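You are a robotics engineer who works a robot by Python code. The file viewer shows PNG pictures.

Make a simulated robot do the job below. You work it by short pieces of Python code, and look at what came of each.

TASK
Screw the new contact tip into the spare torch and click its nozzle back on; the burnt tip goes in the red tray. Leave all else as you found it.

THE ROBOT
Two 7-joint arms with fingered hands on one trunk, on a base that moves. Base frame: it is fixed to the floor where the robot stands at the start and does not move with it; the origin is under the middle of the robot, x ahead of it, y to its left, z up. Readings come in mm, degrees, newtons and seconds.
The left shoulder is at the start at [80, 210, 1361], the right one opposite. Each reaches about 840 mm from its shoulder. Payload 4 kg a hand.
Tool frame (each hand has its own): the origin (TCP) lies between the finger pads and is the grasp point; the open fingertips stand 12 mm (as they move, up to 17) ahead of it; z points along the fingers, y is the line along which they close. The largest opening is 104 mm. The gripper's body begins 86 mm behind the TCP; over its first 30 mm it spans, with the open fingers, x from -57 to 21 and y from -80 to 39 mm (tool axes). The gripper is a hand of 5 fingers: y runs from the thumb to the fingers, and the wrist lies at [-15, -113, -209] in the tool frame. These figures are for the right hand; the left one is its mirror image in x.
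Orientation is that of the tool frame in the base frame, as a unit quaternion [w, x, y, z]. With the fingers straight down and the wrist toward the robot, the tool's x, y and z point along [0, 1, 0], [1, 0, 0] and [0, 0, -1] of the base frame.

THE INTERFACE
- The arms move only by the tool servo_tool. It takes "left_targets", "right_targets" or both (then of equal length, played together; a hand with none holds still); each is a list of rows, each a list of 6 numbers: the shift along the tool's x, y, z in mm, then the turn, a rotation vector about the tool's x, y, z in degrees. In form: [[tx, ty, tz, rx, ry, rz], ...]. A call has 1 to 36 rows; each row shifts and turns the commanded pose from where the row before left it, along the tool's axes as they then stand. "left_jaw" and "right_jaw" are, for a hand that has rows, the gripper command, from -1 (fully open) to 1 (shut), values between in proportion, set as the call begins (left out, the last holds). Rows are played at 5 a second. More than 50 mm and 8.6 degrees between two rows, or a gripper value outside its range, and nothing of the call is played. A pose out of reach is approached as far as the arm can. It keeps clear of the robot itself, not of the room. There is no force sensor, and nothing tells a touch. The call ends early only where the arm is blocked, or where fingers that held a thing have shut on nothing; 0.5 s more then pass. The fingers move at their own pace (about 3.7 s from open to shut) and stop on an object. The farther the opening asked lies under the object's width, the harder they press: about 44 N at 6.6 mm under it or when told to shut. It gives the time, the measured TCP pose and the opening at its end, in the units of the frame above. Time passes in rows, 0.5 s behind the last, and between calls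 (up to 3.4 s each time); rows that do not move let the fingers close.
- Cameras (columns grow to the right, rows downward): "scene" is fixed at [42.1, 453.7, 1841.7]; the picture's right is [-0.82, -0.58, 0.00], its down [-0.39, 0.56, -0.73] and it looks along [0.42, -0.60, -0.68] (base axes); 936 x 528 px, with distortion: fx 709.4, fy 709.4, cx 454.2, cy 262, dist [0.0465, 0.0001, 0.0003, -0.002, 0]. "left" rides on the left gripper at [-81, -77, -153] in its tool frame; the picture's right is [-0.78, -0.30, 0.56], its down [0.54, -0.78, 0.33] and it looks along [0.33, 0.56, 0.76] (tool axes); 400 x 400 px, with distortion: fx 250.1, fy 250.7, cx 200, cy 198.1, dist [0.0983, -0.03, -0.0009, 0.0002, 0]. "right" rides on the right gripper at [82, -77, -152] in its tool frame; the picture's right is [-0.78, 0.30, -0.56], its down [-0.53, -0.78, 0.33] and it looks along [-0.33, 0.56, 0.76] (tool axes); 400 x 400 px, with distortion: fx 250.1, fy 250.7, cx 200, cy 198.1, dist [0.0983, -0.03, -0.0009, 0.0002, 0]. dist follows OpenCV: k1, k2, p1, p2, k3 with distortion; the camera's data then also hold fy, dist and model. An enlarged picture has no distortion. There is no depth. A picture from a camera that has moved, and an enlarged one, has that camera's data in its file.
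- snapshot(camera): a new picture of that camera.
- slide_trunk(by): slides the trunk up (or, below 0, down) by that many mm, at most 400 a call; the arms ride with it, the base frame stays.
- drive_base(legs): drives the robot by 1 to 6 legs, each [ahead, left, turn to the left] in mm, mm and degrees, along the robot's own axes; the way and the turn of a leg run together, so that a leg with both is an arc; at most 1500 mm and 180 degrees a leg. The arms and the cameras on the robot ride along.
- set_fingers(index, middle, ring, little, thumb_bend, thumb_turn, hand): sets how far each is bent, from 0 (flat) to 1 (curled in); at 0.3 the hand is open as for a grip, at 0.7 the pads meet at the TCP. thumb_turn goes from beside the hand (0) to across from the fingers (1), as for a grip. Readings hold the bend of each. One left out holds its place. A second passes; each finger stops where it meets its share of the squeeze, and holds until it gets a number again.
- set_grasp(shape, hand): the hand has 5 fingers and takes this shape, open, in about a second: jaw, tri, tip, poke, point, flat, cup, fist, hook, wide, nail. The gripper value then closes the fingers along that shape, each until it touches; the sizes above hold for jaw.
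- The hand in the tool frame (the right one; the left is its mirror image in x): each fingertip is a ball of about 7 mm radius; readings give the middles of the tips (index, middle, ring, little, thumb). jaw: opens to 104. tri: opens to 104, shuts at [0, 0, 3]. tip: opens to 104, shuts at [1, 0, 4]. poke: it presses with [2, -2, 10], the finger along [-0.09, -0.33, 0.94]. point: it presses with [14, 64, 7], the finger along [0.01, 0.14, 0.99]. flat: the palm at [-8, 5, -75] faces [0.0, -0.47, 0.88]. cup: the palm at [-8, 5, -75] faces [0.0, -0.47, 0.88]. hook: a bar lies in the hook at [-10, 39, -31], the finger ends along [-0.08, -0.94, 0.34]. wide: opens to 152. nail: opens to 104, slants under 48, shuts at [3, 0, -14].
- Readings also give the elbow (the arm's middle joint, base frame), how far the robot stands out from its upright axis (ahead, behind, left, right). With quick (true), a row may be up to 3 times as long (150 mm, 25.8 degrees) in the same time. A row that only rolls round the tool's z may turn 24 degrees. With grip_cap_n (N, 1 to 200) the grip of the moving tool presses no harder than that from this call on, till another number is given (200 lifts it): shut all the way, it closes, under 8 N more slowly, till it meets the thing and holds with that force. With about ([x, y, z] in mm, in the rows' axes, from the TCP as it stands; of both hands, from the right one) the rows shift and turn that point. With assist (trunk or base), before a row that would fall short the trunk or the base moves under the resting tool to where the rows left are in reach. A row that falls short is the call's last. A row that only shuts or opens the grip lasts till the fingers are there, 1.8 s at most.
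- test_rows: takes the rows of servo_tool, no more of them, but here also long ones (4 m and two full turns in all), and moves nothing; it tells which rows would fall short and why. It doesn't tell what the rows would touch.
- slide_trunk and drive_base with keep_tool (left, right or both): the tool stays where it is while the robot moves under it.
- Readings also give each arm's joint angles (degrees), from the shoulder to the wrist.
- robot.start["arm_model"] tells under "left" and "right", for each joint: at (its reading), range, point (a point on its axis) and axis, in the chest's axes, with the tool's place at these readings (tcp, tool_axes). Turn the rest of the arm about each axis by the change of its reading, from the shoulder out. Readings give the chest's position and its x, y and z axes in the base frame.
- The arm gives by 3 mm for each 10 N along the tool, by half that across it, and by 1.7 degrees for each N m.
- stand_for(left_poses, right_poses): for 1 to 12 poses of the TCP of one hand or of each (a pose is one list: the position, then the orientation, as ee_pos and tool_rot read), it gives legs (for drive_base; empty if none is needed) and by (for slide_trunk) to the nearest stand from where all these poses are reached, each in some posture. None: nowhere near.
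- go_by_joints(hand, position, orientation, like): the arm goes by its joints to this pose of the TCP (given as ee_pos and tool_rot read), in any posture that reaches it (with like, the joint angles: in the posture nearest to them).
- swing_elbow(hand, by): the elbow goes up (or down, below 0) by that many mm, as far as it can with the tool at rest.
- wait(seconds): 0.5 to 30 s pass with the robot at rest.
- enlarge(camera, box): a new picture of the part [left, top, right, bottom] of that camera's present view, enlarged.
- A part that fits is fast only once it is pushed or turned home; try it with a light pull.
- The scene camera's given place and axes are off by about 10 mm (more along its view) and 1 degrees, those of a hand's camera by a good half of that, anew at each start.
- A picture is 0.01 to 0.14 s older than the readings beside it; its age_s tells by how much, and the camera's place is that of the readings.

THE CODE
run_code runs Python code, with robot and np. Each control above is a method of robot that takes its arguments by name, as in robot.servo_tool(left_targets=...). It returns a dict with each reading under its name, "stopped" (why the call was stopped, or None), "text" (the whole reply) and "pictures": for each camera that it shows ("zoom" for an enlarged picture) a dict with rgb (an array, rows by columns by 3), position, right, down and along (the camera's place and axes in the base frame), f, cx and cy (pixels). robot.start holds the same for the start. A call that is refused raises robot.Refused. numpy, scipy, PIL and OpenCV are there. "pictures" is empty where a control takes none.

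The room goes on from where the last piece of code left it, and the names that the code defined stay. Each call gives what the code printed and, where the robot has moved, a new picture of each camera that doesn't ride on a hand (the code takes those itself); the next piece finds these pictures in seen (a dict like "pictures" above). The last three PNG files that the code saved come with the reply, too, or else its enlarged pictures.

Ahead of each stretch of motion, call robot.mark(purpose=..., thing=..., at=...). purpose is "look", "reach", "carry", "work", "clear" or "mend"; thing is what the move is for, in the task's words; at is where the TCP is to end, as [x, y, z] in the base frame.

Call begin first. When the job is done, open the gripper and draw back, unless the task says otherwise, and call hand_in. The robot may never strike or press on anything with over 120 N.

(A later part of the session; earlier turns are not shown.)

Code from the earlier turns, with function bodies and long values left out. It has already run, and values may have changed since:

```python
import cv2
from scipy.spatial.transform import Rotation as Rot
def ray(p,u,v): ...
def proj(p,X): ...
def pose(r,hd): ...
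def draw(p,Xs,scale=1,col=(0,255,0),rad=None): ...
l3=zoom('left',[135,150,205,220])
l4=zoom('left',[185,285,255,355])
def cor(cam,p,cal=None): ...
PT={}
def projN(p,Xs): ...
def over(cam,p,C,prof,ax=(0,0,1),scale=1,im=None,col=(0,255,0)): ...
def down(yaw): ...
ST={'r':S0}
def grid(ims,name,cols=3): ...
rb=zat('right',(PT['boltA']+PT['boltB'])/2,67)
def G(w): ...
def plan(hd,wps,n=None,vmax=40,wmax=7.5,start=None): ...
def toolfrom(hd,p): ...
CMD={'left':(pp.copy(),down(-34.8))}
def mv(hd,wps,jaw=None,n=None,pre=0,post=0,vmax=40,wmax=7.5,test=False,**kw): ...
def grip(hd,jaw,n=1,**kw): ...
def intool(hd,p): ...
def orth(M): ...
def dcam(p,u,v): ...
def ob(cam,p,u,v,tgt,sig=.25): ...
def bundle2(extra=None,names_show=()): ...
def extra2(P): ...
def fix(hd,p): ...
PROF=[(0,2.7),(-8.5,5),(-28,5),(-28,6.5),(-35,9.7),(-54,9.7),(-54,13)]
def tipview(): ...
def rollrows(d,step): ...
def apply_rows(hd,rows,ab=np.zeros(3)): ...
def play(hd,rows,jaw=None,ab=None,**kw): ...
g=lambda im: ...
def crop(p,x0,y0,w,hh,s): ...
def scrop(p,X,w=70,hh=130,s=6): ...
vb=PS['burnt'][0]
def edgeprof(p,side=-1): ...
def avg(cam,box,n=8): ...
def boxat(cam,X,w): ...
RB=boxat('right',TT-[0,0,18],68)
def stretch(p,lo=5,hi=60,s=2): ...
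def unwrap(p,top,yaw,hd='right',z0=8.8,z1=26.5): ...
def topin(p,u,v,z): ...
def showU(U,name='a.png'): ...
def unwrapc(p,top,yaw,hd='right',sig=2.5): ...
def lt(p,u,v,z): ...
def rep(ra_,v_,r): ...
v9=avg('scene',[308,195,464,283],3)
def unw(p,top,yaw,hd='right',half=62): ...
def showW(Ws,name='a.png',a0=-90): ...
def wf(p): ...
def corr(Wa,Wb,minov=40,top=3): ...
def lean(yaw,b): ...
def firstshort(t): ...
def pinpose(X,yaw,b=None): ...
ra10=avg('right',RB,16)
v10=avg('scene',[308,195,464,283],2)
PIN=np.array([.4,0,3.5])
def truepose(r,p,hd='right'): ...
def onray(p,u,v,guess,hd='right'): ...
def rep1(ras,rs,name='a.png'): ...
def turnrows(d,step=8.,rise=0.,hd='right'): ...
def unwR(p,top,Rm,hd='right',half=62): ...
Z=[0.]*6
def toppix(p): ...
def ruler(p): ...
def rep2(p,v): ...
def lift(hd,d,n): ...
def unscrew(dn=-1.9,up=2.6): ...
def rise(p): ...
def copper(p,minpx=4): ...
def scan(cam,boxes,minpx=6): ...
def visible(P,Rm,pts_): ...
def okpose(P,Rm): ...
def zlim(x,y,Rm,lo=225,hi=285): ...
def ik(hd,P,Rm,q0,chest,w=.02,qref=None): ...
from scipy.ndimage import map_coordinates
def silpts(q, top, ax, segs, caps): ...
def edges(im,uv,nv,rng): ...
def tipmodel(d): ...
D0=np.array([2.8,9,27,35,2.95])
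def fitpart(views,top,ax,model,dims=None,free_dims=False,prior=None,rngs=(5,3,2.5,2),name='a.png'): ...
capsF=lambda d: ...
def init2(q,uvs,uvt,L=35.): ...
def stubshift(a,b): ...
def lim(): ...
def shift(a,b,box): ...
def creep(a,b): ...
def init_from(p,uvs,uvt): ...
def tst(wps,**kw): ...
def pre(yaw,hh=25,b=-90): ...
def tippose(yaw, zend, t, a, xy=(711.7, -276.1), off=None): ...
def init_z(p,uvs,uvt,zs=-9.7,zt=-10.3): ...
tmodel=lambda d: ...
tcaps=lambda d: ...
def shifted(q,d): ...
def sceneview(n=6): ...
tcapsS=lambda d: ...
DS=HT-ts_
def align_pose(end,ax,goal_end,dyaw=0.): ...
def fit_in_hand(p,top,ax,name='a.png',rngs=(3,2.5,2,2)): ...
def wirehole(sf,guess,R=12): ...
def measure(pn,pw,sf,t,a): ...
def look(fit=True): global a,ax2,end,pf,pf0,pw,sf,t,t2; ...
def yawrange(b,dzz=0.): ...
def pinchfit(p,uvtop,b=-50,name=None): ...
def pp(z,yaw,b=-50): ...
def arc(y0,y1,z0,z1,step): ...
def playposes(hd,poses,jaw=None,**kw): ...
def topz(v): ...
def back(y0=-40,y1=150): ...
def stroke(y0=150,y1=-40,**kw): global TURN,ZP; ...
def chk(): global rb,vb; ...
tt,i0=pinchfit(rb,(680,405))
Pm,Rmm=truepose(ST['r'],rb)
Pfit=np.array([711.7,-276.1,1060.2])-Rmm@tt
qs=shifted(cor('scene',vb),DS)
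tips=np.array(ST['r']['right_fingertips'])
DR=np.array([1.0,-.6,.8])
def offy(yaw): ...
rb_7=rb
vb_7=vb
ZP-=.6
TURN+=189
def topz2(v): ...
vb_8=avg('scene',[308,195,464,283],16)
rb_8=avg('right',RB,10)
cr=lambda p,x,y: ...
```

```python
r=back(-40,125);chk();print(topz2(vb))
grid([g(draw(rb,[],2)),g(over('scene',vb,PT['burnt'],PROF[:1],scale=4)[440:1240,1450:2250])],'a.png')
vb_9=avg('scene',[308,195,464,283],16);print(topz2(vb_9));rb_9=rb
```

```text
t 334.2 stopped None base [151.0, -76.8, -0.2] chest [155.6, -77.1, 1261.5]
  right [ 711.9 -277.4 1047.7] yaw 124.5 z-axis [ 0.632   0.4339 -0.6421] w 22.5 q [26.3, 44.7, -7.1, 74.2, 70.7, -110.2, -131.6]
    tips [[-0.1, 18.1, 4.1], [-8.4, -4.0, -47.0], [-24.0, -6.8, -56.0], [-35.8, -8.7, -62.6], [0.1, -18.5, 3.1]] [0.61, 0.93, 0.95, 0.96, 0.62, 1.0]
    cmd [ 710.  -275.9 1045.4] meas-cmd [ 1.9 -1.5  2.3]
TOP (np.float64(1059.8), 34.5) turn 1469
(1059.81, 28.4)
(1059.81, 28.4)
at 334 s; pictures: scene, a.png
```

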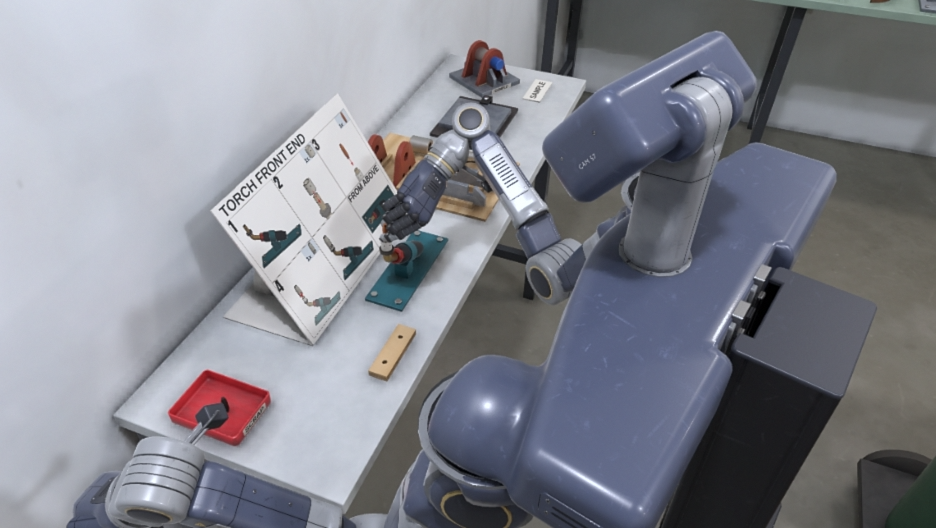

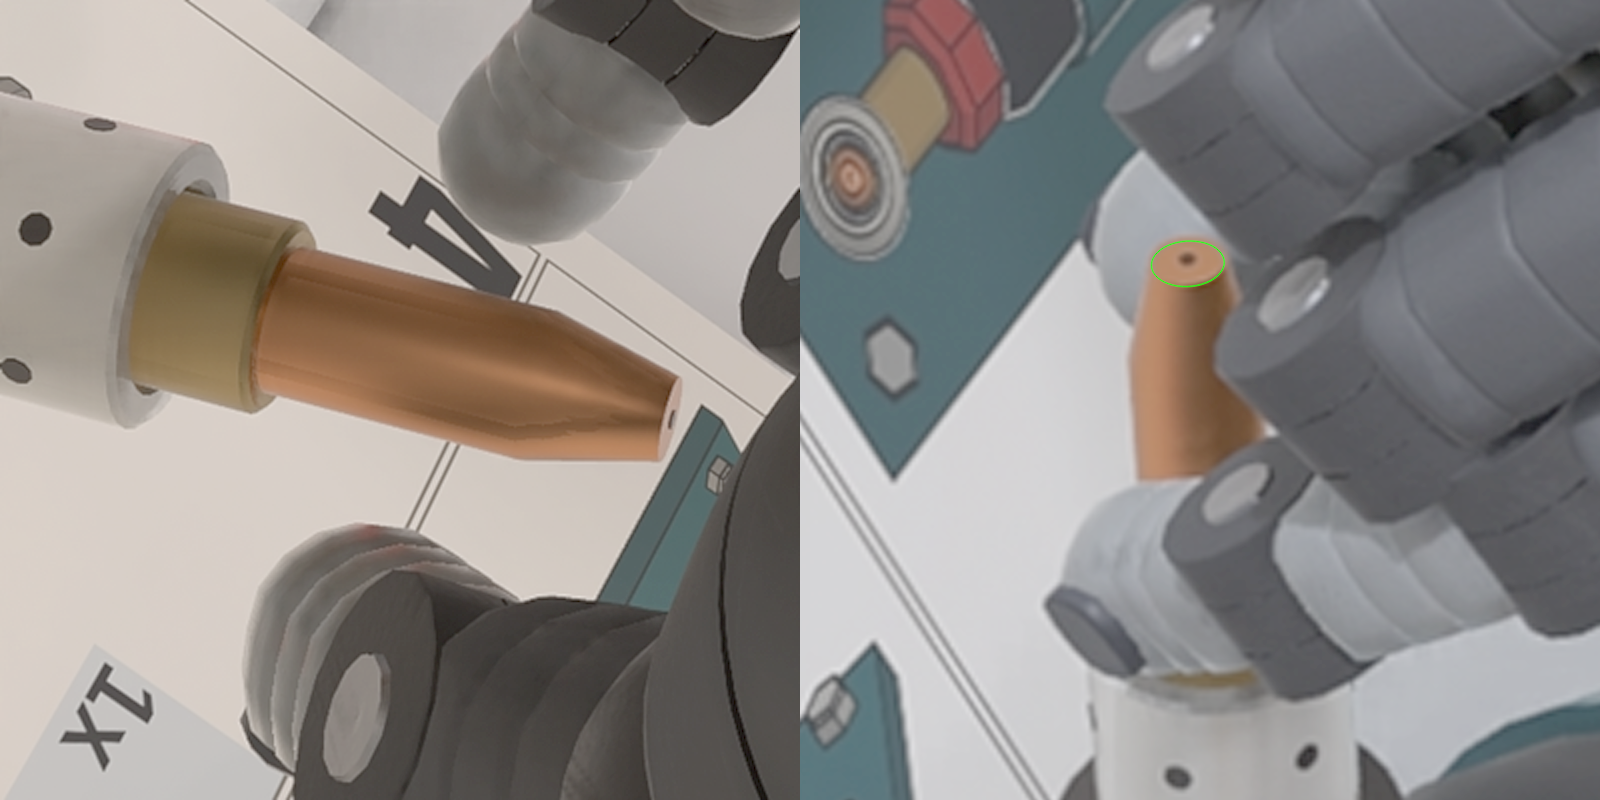

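```python
tt,i0=pinchfit(rb,(671,419))
r=playposes('right',[None,None]+arc(125,80,ZP,ZP-.1,6.5),jaw=1,grip_cap_n=32)
rb_10=avg('right',RB,8);vb_10=avg('scene',[308,195,464,283],8);print(topz2(vb_10))
if not r['stopped']:
    r=play('right',lift('right',[0,0,2.5],2))
rb_11=avg('right',RB,8)
grid([g(draw(rb_10,[],2)),g(draw(rb_11,[],2))],'a.png')
```

```text
top [-11.     0.46  -6.06] ax [0.767 0.001 0.642] dims [ 2.8   9.   27.   35.    2.95] sd [0.13 0.11 0.21 0.13 0.25]
pinch below top 14.9, axis offset: along y 0.46, across -0.00
t 337.5 stopped None base [151.0, -76.8, -0.2] chest [157.5, -76.6, 1261.9]
  right [ 714.3 -277.8 1046.4] yaw 79.5 z-axis [ 0.751  -0.1373 -0.6459] w 4.0 q [23.4, 25.2, -12.1, 106.9, 42.4, -81.8, -93.6]
    tips [[1.3, 8.0, 3.3], [-7.4, -1.8, -58.0], [-25.5, -5.0, -65.4], [-37.0, -4.9, -70.9], [-1.5, -7.9, 1.2]] [0.7, 1.0, 1.0, 1.0, 0.69, 1.0]
    cmd [ 709.4 -274.2 1045.3] meas-cmd [ 4.9 -3.6  1.1]
(1061.5, 0.8)
t 338.4 stopped None base [151.0, -76.8, -0.2] chest [159.6, -78.3, 1260.5]
  right [ 717.1 -279.3 1047.1] yaw 79.2 z-axis [ 0.7501 -0.1425 -0.6458] w 3.9 q [23.4, 25.5, -12.0, 106.8, 42.2, -81.9, -93.4]
    tips [[1.3, 8.0, 3.3], [-8.3, -2.2, -58.6], [-25.1, -4.0, -64.0], [-37.0, -4.9, -70.9], [1.3, -4.7, 2.8]] [0.7, 1.0, 1.0, 1.0, 0.7, 1.0]
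    cmd [ 709.4 -274.2 1047.8] meas-cmd [ 7.7 -5.1 -0.7]
at 338 s; pictures: scene, a.png
```

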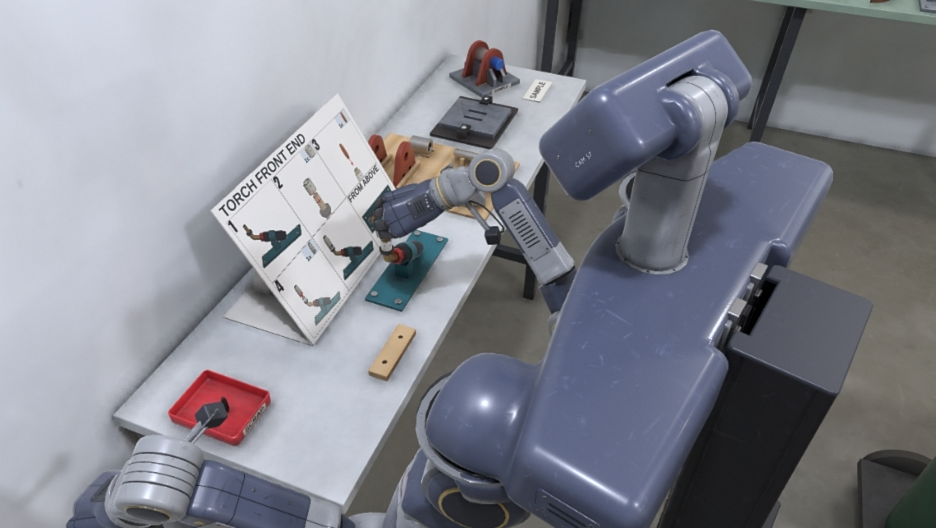

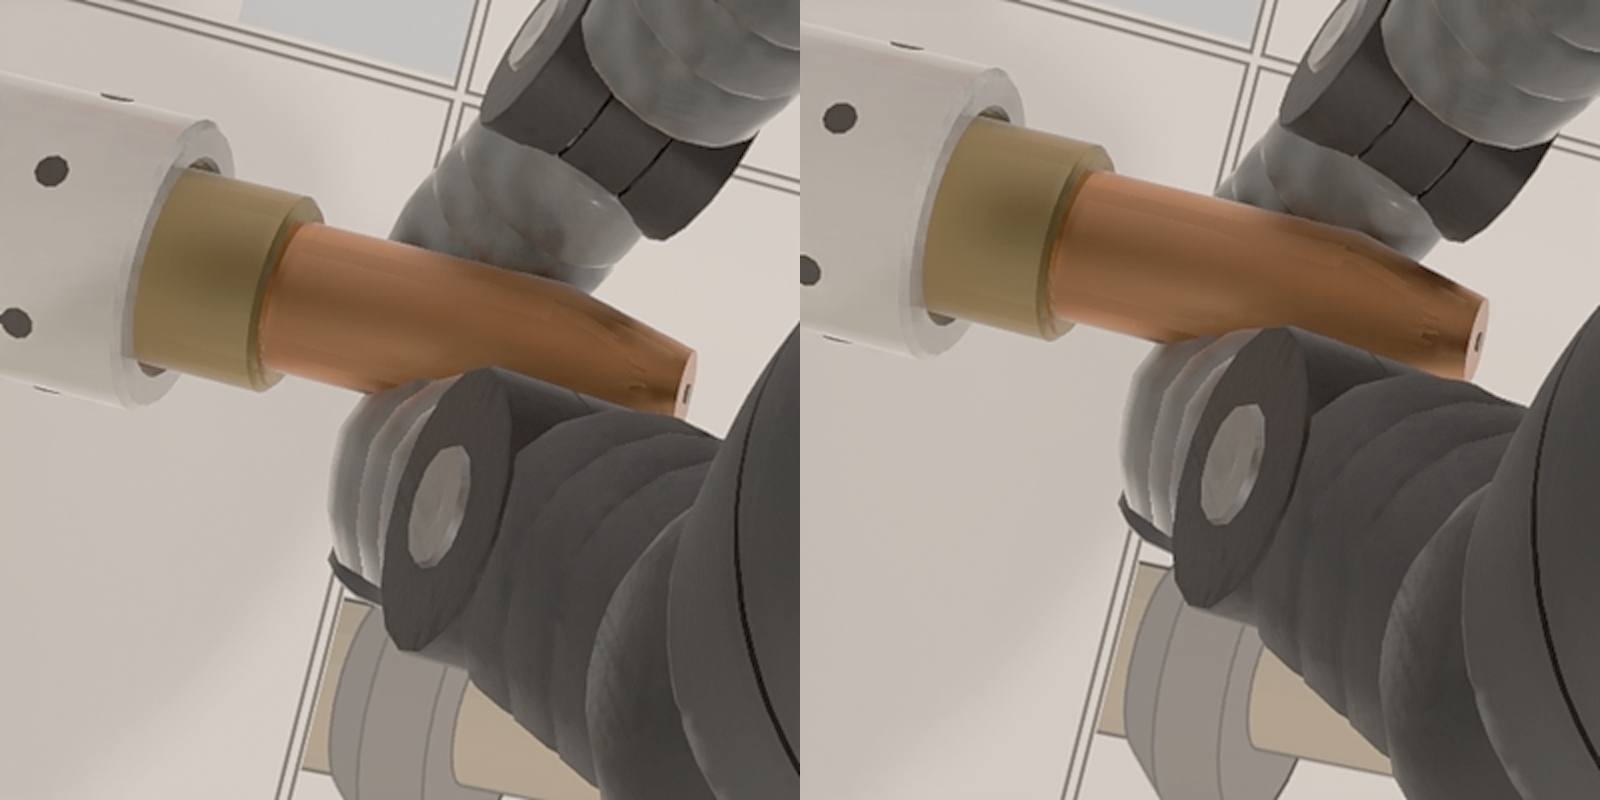

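```python
P0,R0=CMD['right']
RP=(np.array([630.,-450,1060]),lean(125,-60))
W=[(P0-45*R0[:,2],R0),(np.array([635.,-340,1085]),lean(98,-54)),RP]
tst(W)
robot.mark(purpose='clear',thing='new contact tip',at=[630,-450,1060])
r=grip('right',G(50),1)
print(r['right_width'])
rb_12=avg('right',RB,6)
if r['right_width']>35:
    r=mv('right',W)
vb_12=avg('scene',[308,195,464,283],12);print(topz2(vb_12))
grid([g(draw(rb_12,[],2)),g(over('scene',vb_12,PT['burnt'],PROF[:1],scale=4)[640:1440,1450:2250])],'a.png')
```

```text
10 max 35.6 6.6 every row is in reach
t 340.7 stopped None base [151.0, -76.8, -0.2] chest [153.9, -75.3, 1260.1]
  right [ 709.9 -276.7 1050.4] yaw 79.6 z-axis [ 0.7509 -0.1393 -0.6456] w 49.7 q [23.3, 25.4, -12.2, 107.5, 42.3, -82.6, -93.0]
    tips [[0.3, 31.5, 3.7], [-8.3, -3.8, -47.9], [-24.2, -7.3, -55.3], [-36.1, -8.1, -62.0], [0.0, -33.2, 3.1]] [0.51, 0.93, 0.95, 0.96, 0.5, 1.0]
    meas-cmd [ 0.5 -2.5  2.6]
49.7
t 343.7 stopped None base [151.0, -76.8, -0.2] chest [154.6, -76.8, 1261.3]
  right [ 629.9 -449.1 1060.7] yaw 124.5 z-axis [ 0.7113  0.492  -0.5019] w 49.8 q [65.0, 51.4, -32.3, 65.4, 99.1, -115.2, -148.9]
    tips [[0.3, 31.5, 3.7], [-8.1, -3.8, -46.5], [-24.2, -7.3, -55.3], [-36.1, -8.1, -62.0], [0.0, -33.2, 3.1]] [0.51, 0.93, 0.95, 0.96, 0.5, 1.0]
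    cmd [ 630. -450. 1060.] meas-cmd [-0.1  0.9  0.7]
(1059.76, 27.6)
at 344 s; pictures: scene, a.png
```

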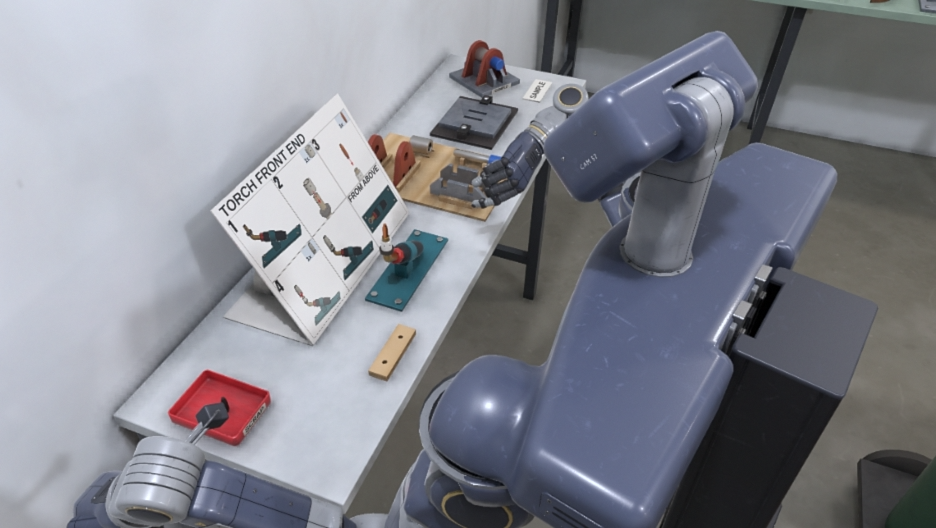

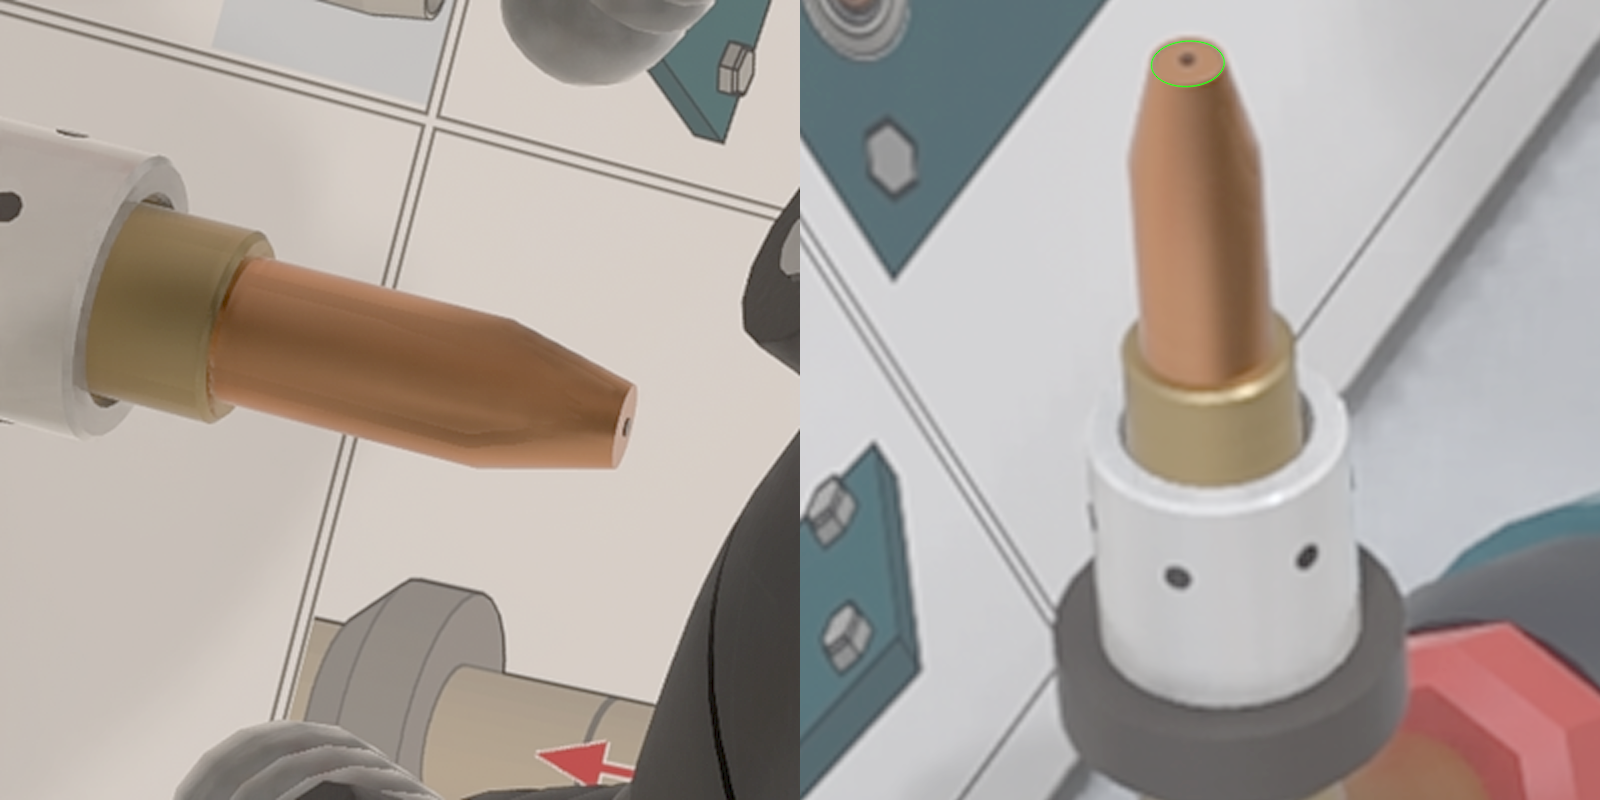

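```python
def seatfit(p,uvtop):
    p=dict(p)
    if 'f32' not in p: p['f32']=p['rgb'].astype(np.float32)
    q=intool('right',p);a0=lean(0,-50).T@[0,0,-1.];t0=onray(p,*uvtop,PIN-15*a0)
    mod=lambda d:tipmodel(D0)+[(d[0]+1.5,6.55,d[0]+6,6.55,5),(d[0]+9.5,9.8,d[0]+14,9.8,6)]
    t_,a_,d_,im=fitpart([(q,lambda d:[])],t0,a0,mod,dims=[27.3],name=None,rngs=(4,3,2,2),prior=lambda t_,a_:list((a_-a0)/.01)+list((t_-t0)/2.))
    # wire hole and diffuser holes as marks along the axis
    im_=p['f32'].mean(2);dog=cv2.GaussianBlur(im_,(0,0),2.2)-cv2.GaussianBlur(im_,(0,0),1.)
    ss=np.arange(-1.2,1.2,.01);uv=projN(q,t_+ss[:,None]*a_);s_top=ss[map_coordinates(dog,[uv[:,1],uv[:,0]],order=3).argmax()]
    m=((im_<.55*cv2.medianBlur(im_.astype(np.uint8),41))).astype(np.uint8);n,lab,st,cen=cv2.connectedComponentsWithStats(m);out=[]
    for i in range(1,n):
        if 110<st[i,4]<300 and 1<st[i,0] and cen[i][0]<70 and 60<cen[i][1]<200 and st[i,2]<22 and st[i,3]<22:
            o,d=ray(q,*cen[i]);f=lambda l:np.linalg.norm(np.cross(o+l*d-t_,a_))-9.8
            ls=np.arange(130,200,.01);v=np.linalg.norm(np.cross(o+ls[:,None]*d-t_,a_),axis=1)-9.8
            if (v<0).any(): l=ls[np.argmax(v<0)];out.append(round(float((o+l*d-t_)@a_-s_top),2))
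    print('   s_top %.2f'%s_top,'holes below top',out);return im[0]
ii=[seatfit(ra10,(693,427)),seatfit(rb_7,(680,405)),seatfit(rb_9,(671,419)),seatfit(rb_10,(686,394)),seatfit(rb_11,(678,342))]
grid([ii[0],ii[3]],'a.png')
def hole_y(v):
    im=(v['f32'] if 'f32' in v else v['rgb'].astype(np.float32)).mean(2);u,vv=proj(cor('scene',v),PT['burnt']+[0,0,.35]);u=int(round(u));vv=int(round(vv))
    c=cv2.resize(im[vv-16:vv+16,u-16:u+16],(800,800),interpolation=cv2.INTER_CUBIC);lo,hi=np.percentile(c[300:500,300:500],[0,100]);c=np.clip((c-lo)/(hi-lo)*160+20,0,255).astype(np.uint8);c=np.dstack([c]*3);cv2.line(c,(0,412),(800,412),(0,255,0),1);return c
grid([hole_y(v9),hole_y(vb_12)],'b.png')
```

```text
top [-12.36   0.6   -6.59] ax [ 0.766 -0.007  0.643] dims [27.3] sd [0.16 0.12 0.23 0.25 0.48]
   s_top -0.03 holes below top []
top [-11.36   1.63  -5.98] ax [ 0.768 -0.001  0.64 ] dims [27.3] sd [0.17 0.12 0.24 0.24 0.46]
   s_top -0.13 holes below top []
top [-10.94   0.41  -6.06] ax [0.766 0.004 0.643] dims [27.3] sd [0.17 0.12 0.25 0.24 0.47]
   s_top -0.15 holes below top [42.56]
top [-8.81  0.67 -9.9 ] ax [ 0.764 -0.01   0.645] dims [27.3] sd [0.18 0.14 0.26 0.23 0.48]
   s_top -0.46 holes below top [42.47]
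top [ -6.18   2.69 -11.49] ax [ 0.764 -0.007  0.646] dims [27.3] sd [0.18 0.15 0.27 0.22 0.48]
   s_top -0.42 holes below top []
at 344 s; pictures: a.png, b.png
```

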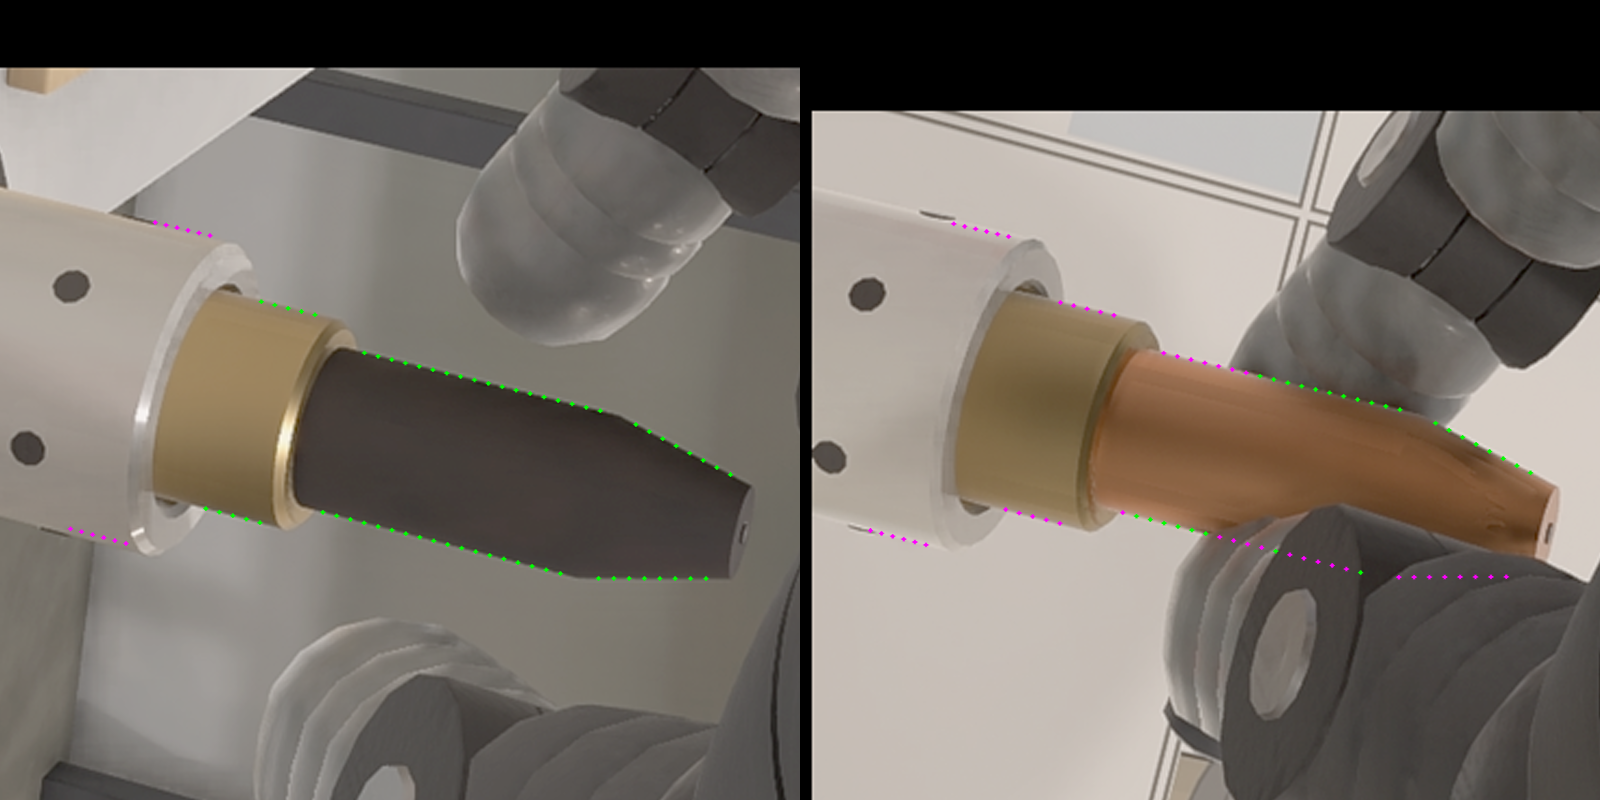

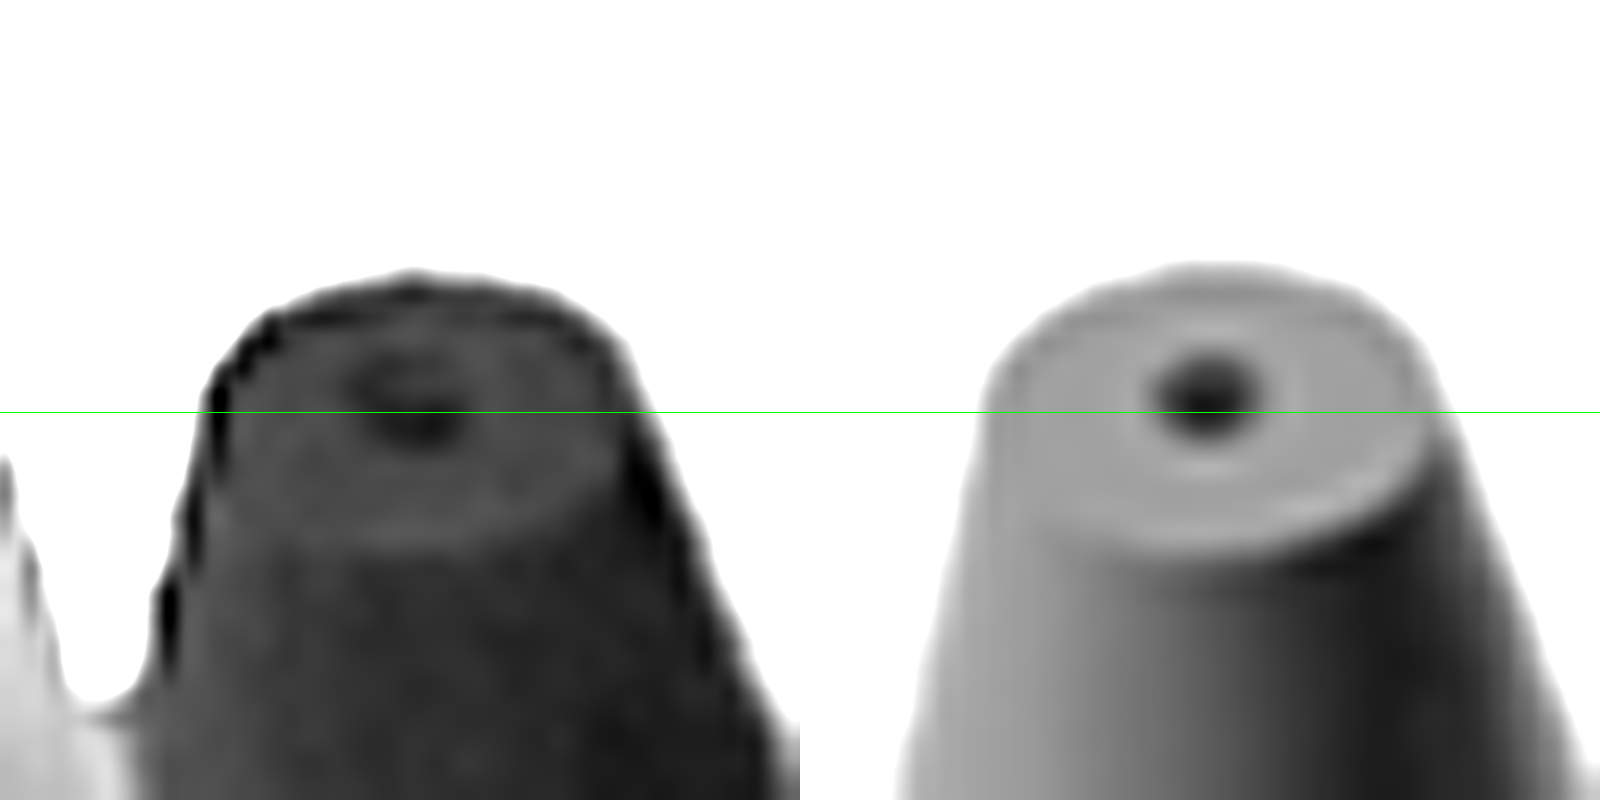

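```python
LB=[156,205,246,295]
ln5=avg('left',LB,8);print(ST['r']['left_fingertips'],ST['r']['left_width'],ST['r']['left_joint angles'],CMD['left'][0],pose(ST['r'],'left')[0])
nmodel=lambda d:[(1.5,d[0]+1.5*(13-d[0])/d[1],d[1]-1.5,13-1.5*(13-d[0])/d[1],10),(d[1]+1.5,13,58,13,20)]
ncaps=lambda d:[(0,d[0],-1,100),(0,d[2],1,166),(d[3],13,1,70)]
q=intool('left',ln5)
tn,an,ND,im=fitpart([(q,ncaps)],np.array([-.8,.7,-28]),[0,0,1.],nmodel,dims=[8.3,20,6.8,60],free_dims=True,name=None,rngs=(5,3,2.5,2),prior=lambda t_,a_:[(t_[2]+28.5)/.5])
grid([g(draw(ln5,[],2)),im[0]],'a.png')
rv=robot.snapshot(camera='right')['pictures']['right'];RN=boxat('right',[711.7,-276.1,1060],110);print(RN)
rn0=avg('right',RN,5)
grid([g(draw(rv,[],2)),g(draw(rn0,[],2))],'b.png')
```

```text
[[-9.0, 14.5, 3.4], [9.2, 14.6, 3.6], [24.9, -4.5, -66.1], [37.5, -6.4, -69.6], [-0.2, -18.9, 2.7]] 15.6 [22.0, 29.7, 14.9, 107.8, 7.9, -102.6, -21.4] [ 610.  320. 1010.] [ 613.4  319.3 1009.8]
top [  0.35   1.05 -28.26] ax [-0.002  0.014  1.   ] dims [ 7.64 24.25  7.67 60.86] sd [0.22 0.22 0.33 0.11 0.31 0.04 0.29 0.04 0.47]
[147, 179, 257, 289]
at 344 s; pictures: a.png, b.png
```

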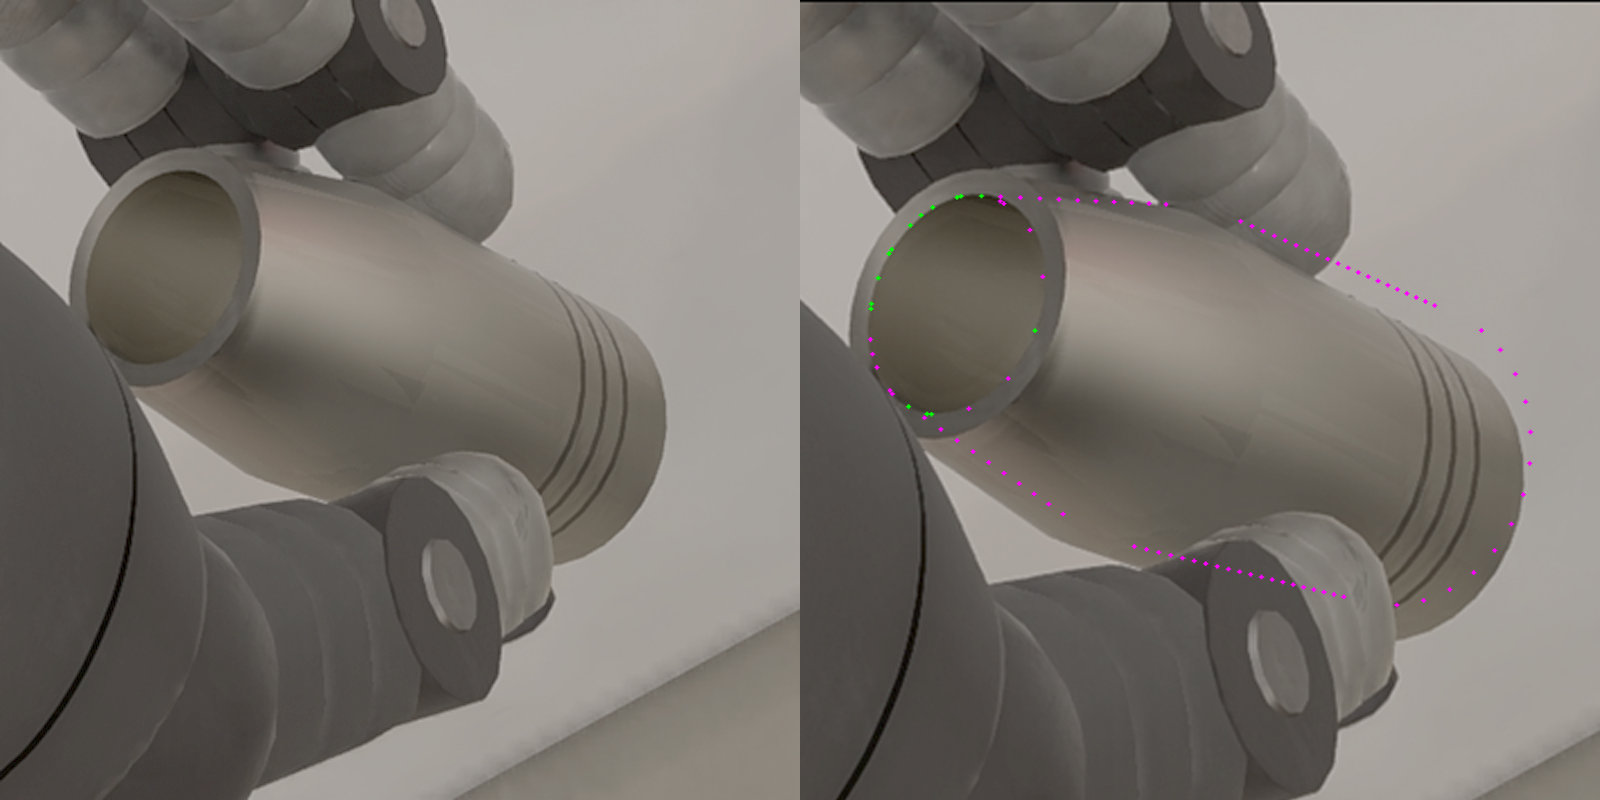

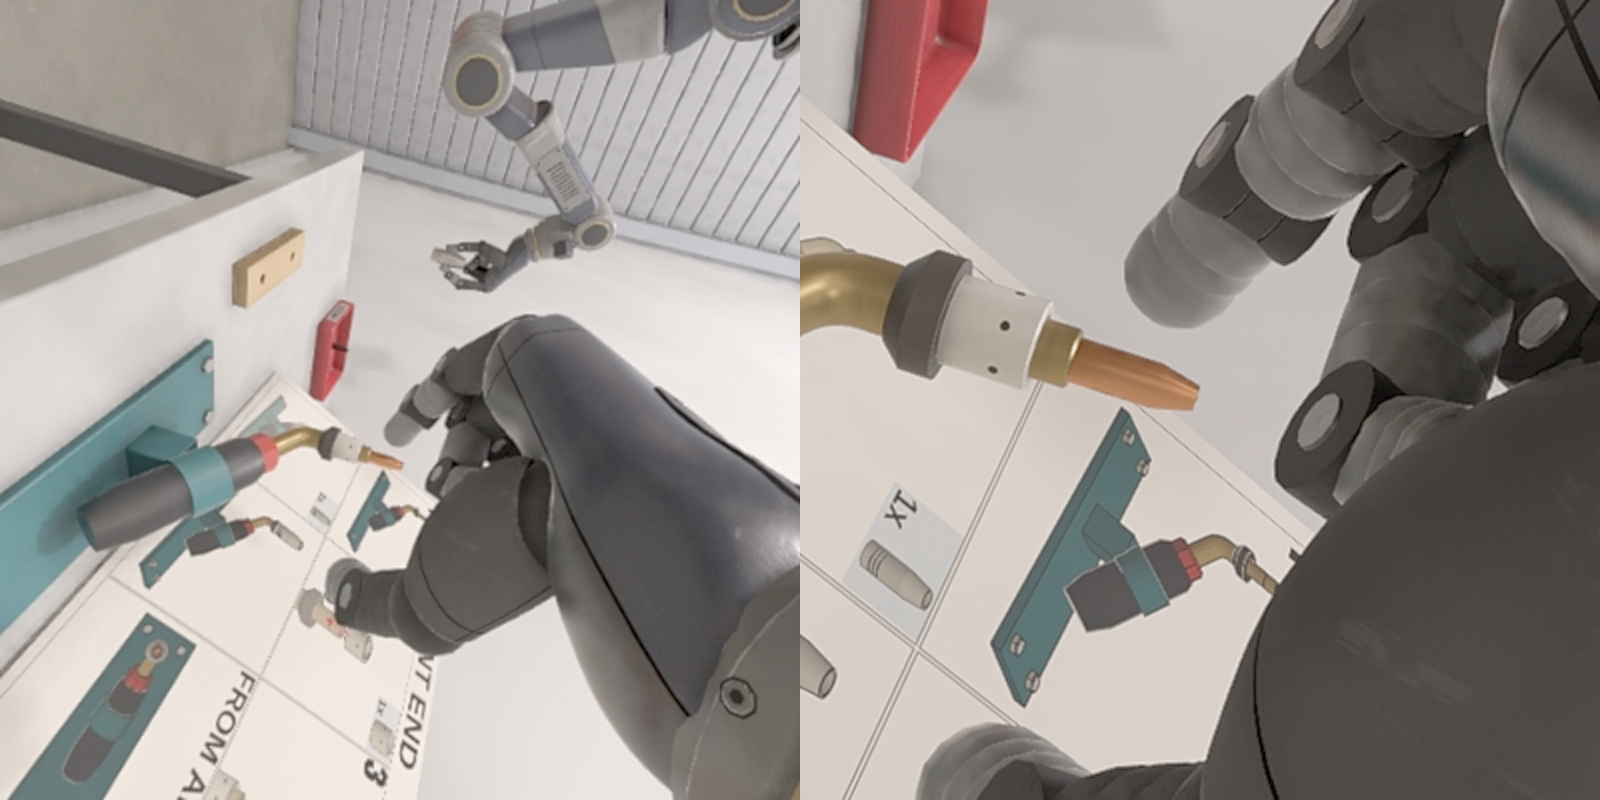

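```python
for k in ['l1','l2','l3','l4','la','lpre','ln','ln2']:
    p_=globals()[k];print(k,toolfrom('left',p_)[0].round(1),round(p_['f']))
grid([g(draw(l3,[],2)),g(draw(l4,[],2))],'b.png')
ncaps=lambda d:[(0,d[0],-1,60),(0,d[2],1,166),(d[3],13,1,80)]
tn,an,ND,im=fitpart([(q,ncaps)],np.array([.35,1.05,-28.26]),[0.02,-.04,1.],nmodel,dims=[9.3,22,7.67,60],free_dims=True,name=None,rngs=(5,3,2.5,2),prior=lambda t_,a_:[(t_[2]+28.5)/.5])
grid([im[0]],'a.png')
```

```text
l1 [ 501.2   76.9 1030. ] 1305
l2 [ 501.2   76.9 1030. ] 1057
l3 [ 501.2   76.9 1030. ] 1435
l4 [ 501.2   76.9 1030. ] 1450
la [ 711.9 -274.4 1078.7] 721
lpre [ 715.1 -273.6 1084.5] 776
ln [ 614.4  323.  1110.9] 776
ln2 [ 615.7  322.7 1110.4] 776
top [  0.07   0.95 -28.56] ax [ 0.026 -0.035  0.999] dims [ 9.5  20.14  7.74 59.91] sd [0.13 0.13 0.19 0.06 0.22 0.04 0.17 0.03 0.28]
at 344 s; pictures: b.png, a.png
```

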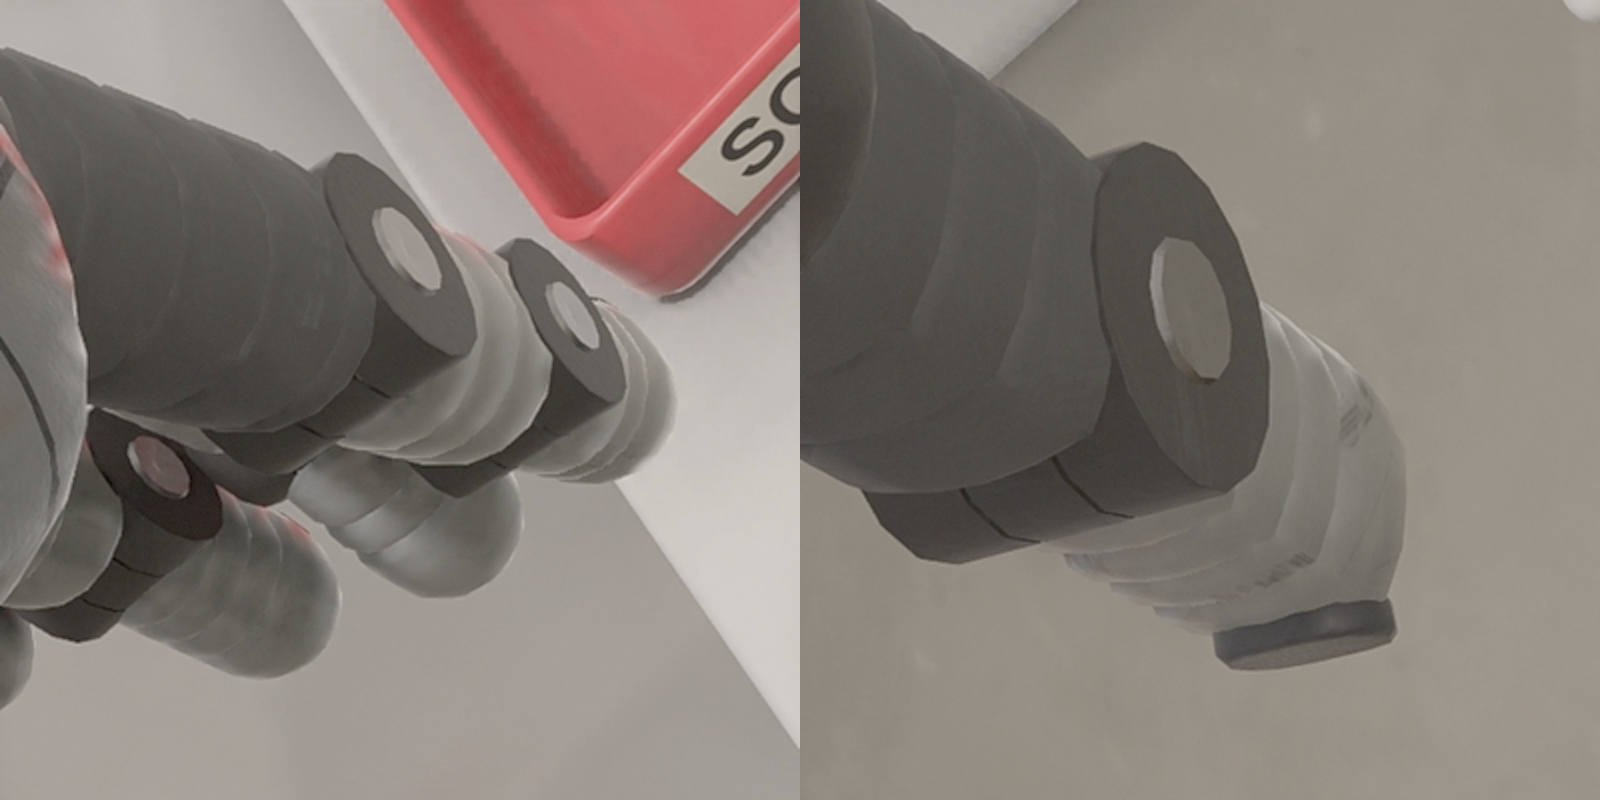

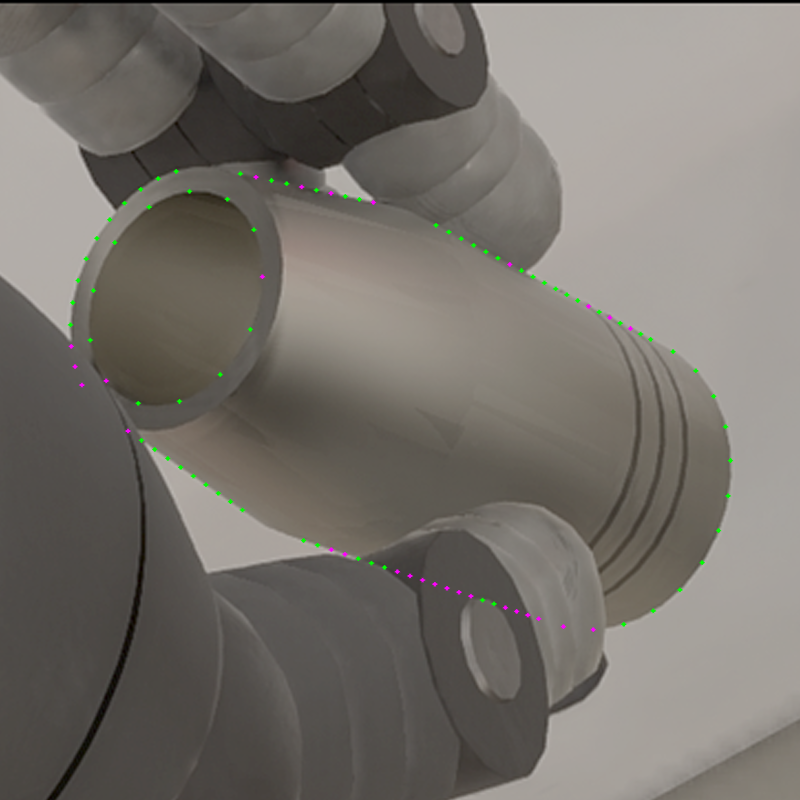

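```python
ND=[9.5,20.1,7.74,60]
def nozpose(zbot,tn,an,yaw=-34.8,xy=(711.7,-276.1),off=np.zeros(3)):
    v=np.cross(an,[0,0,1.]);s=np.linalg.norm(v);Rc=Rot.from_rotvec(v/s*np.arcsin(s)).as_matrix()
    Rm=down(yaw)@Rc;return (np.array([xy[0],xy[1],zbot])-off-Rm@(tn+60*an),Rm)
Pl,Rl=truepose(ST['r'],ln5,'left');print(Pl,CMD['left'][0],np.degrees(Rot.from_matrix(CMD['left'][1].T@Rl).as_rotvec()))
print(robot.test_rows(left_targets=[Z])['text'],(CMD['left'][0]+np.array(ST['r']['left_fingertips'])@CMD['left'][1].T).round(1))
for yaw in (-34.8,-20,-50):
    goal=nozpose(1068,tn,an,yaw,off=np.array([2,0,0.]))
    WL=[(np.array([630,50,1095.]),down(-8)),(np.array([690,-215,1112.]),goal[1]),goal]
    rows=plan('left',WL,start=CMD['left']);n0=len(rows)
    v=goal[1].T@[0,0,-10.];rows+=[list(v)+[0,0,0]]*8
    print(yaw,n0,robot.test_rows(left_targets=rows)['text'].split('\n')[0])
```

```text
[ 613.56241909  320.47736986 1010.28343044] [ 610.  320. 1010.] [ 0.07322017 -0.08359451  0.32326558]
every row is in reach
left fingertips at the last pose, as now bent (base frame): [[628.0, 315.0, 1006.0], [625.0, 333.0, 1006.0], [603.0, 345.0, 1076.0], [599.0, 356.0, 1080.0], [595.0, 317.0, 1007.0]] [[ 626.1  314.2 1006.6]
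 [ 622.4  332.  1006.4]
 [ 600.4  343.4 1076.1]
 [ 595.9  355.3 1079.6]
 [ 591.6  315.9 1007.3]]
-34.8 20 every row is in reach
-20 20 every row is in reach
-50 20 every row is in reach
at 344 s; pictures: scene
```

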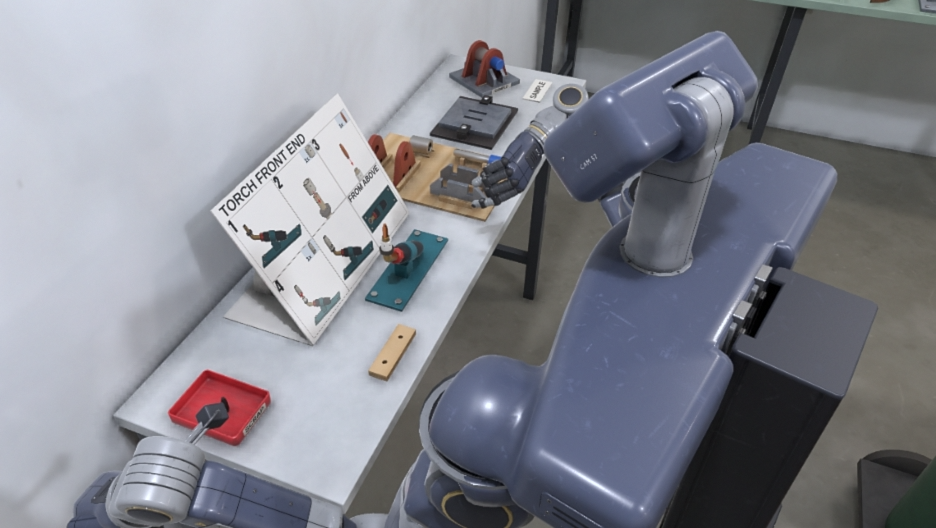

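```python
goal=nozpose(1067,tn,an,-34.8,off=np.array([2.6,.8,0.]))
WL=[(np.array([635,50,1085.]),down(-8)),(np.array([690,-215,1110.]),goal[1]),goal]
robot.mark(purpose='carry',thing='nozzle',at=[711,-278,1037])
r=mv('left',WL,n=22)
ln6=avg('left',[160,200,270,310],6);rn1=avg('right',[150,190,230,270],6);sn1=avg('scene',[308,185,464,273],6)
grid([g(draw(ln6,[],2)),g(draw(rn1,[],2))],'a.png');grid([g(sn1['rgb'])],'b.png')
```

```text
t 349.3 stopped None base [151.0, -76.8, -0.2] chest [155.9, -78.2, 1260.8]
  left [ 710.5 -277.7 1098.8] yaw -34.8 z-axis [ 0.0088 -0.0428 -0.999 ] w 15.7 q [-28.9, 68.2, -22.5, 57.5, 15.7, -83.6, 14.9]
    tips [[-9.0, 12.9, 4.1], [9.2, 14.6, 3.6], [24.9, -4.5, -66.1], [37.5, -6.4, -69.6], [1.3, -18.9, 3.1]] [0.65, 0.64, 1.0, 1.0, 0.62, 1.0]
    cmd [ 708.7 -277.6 1098.4] meas-cmd [ 1.8 -0.1  0.4]
at 349 s; pictures: scene, a.png, b.png
```

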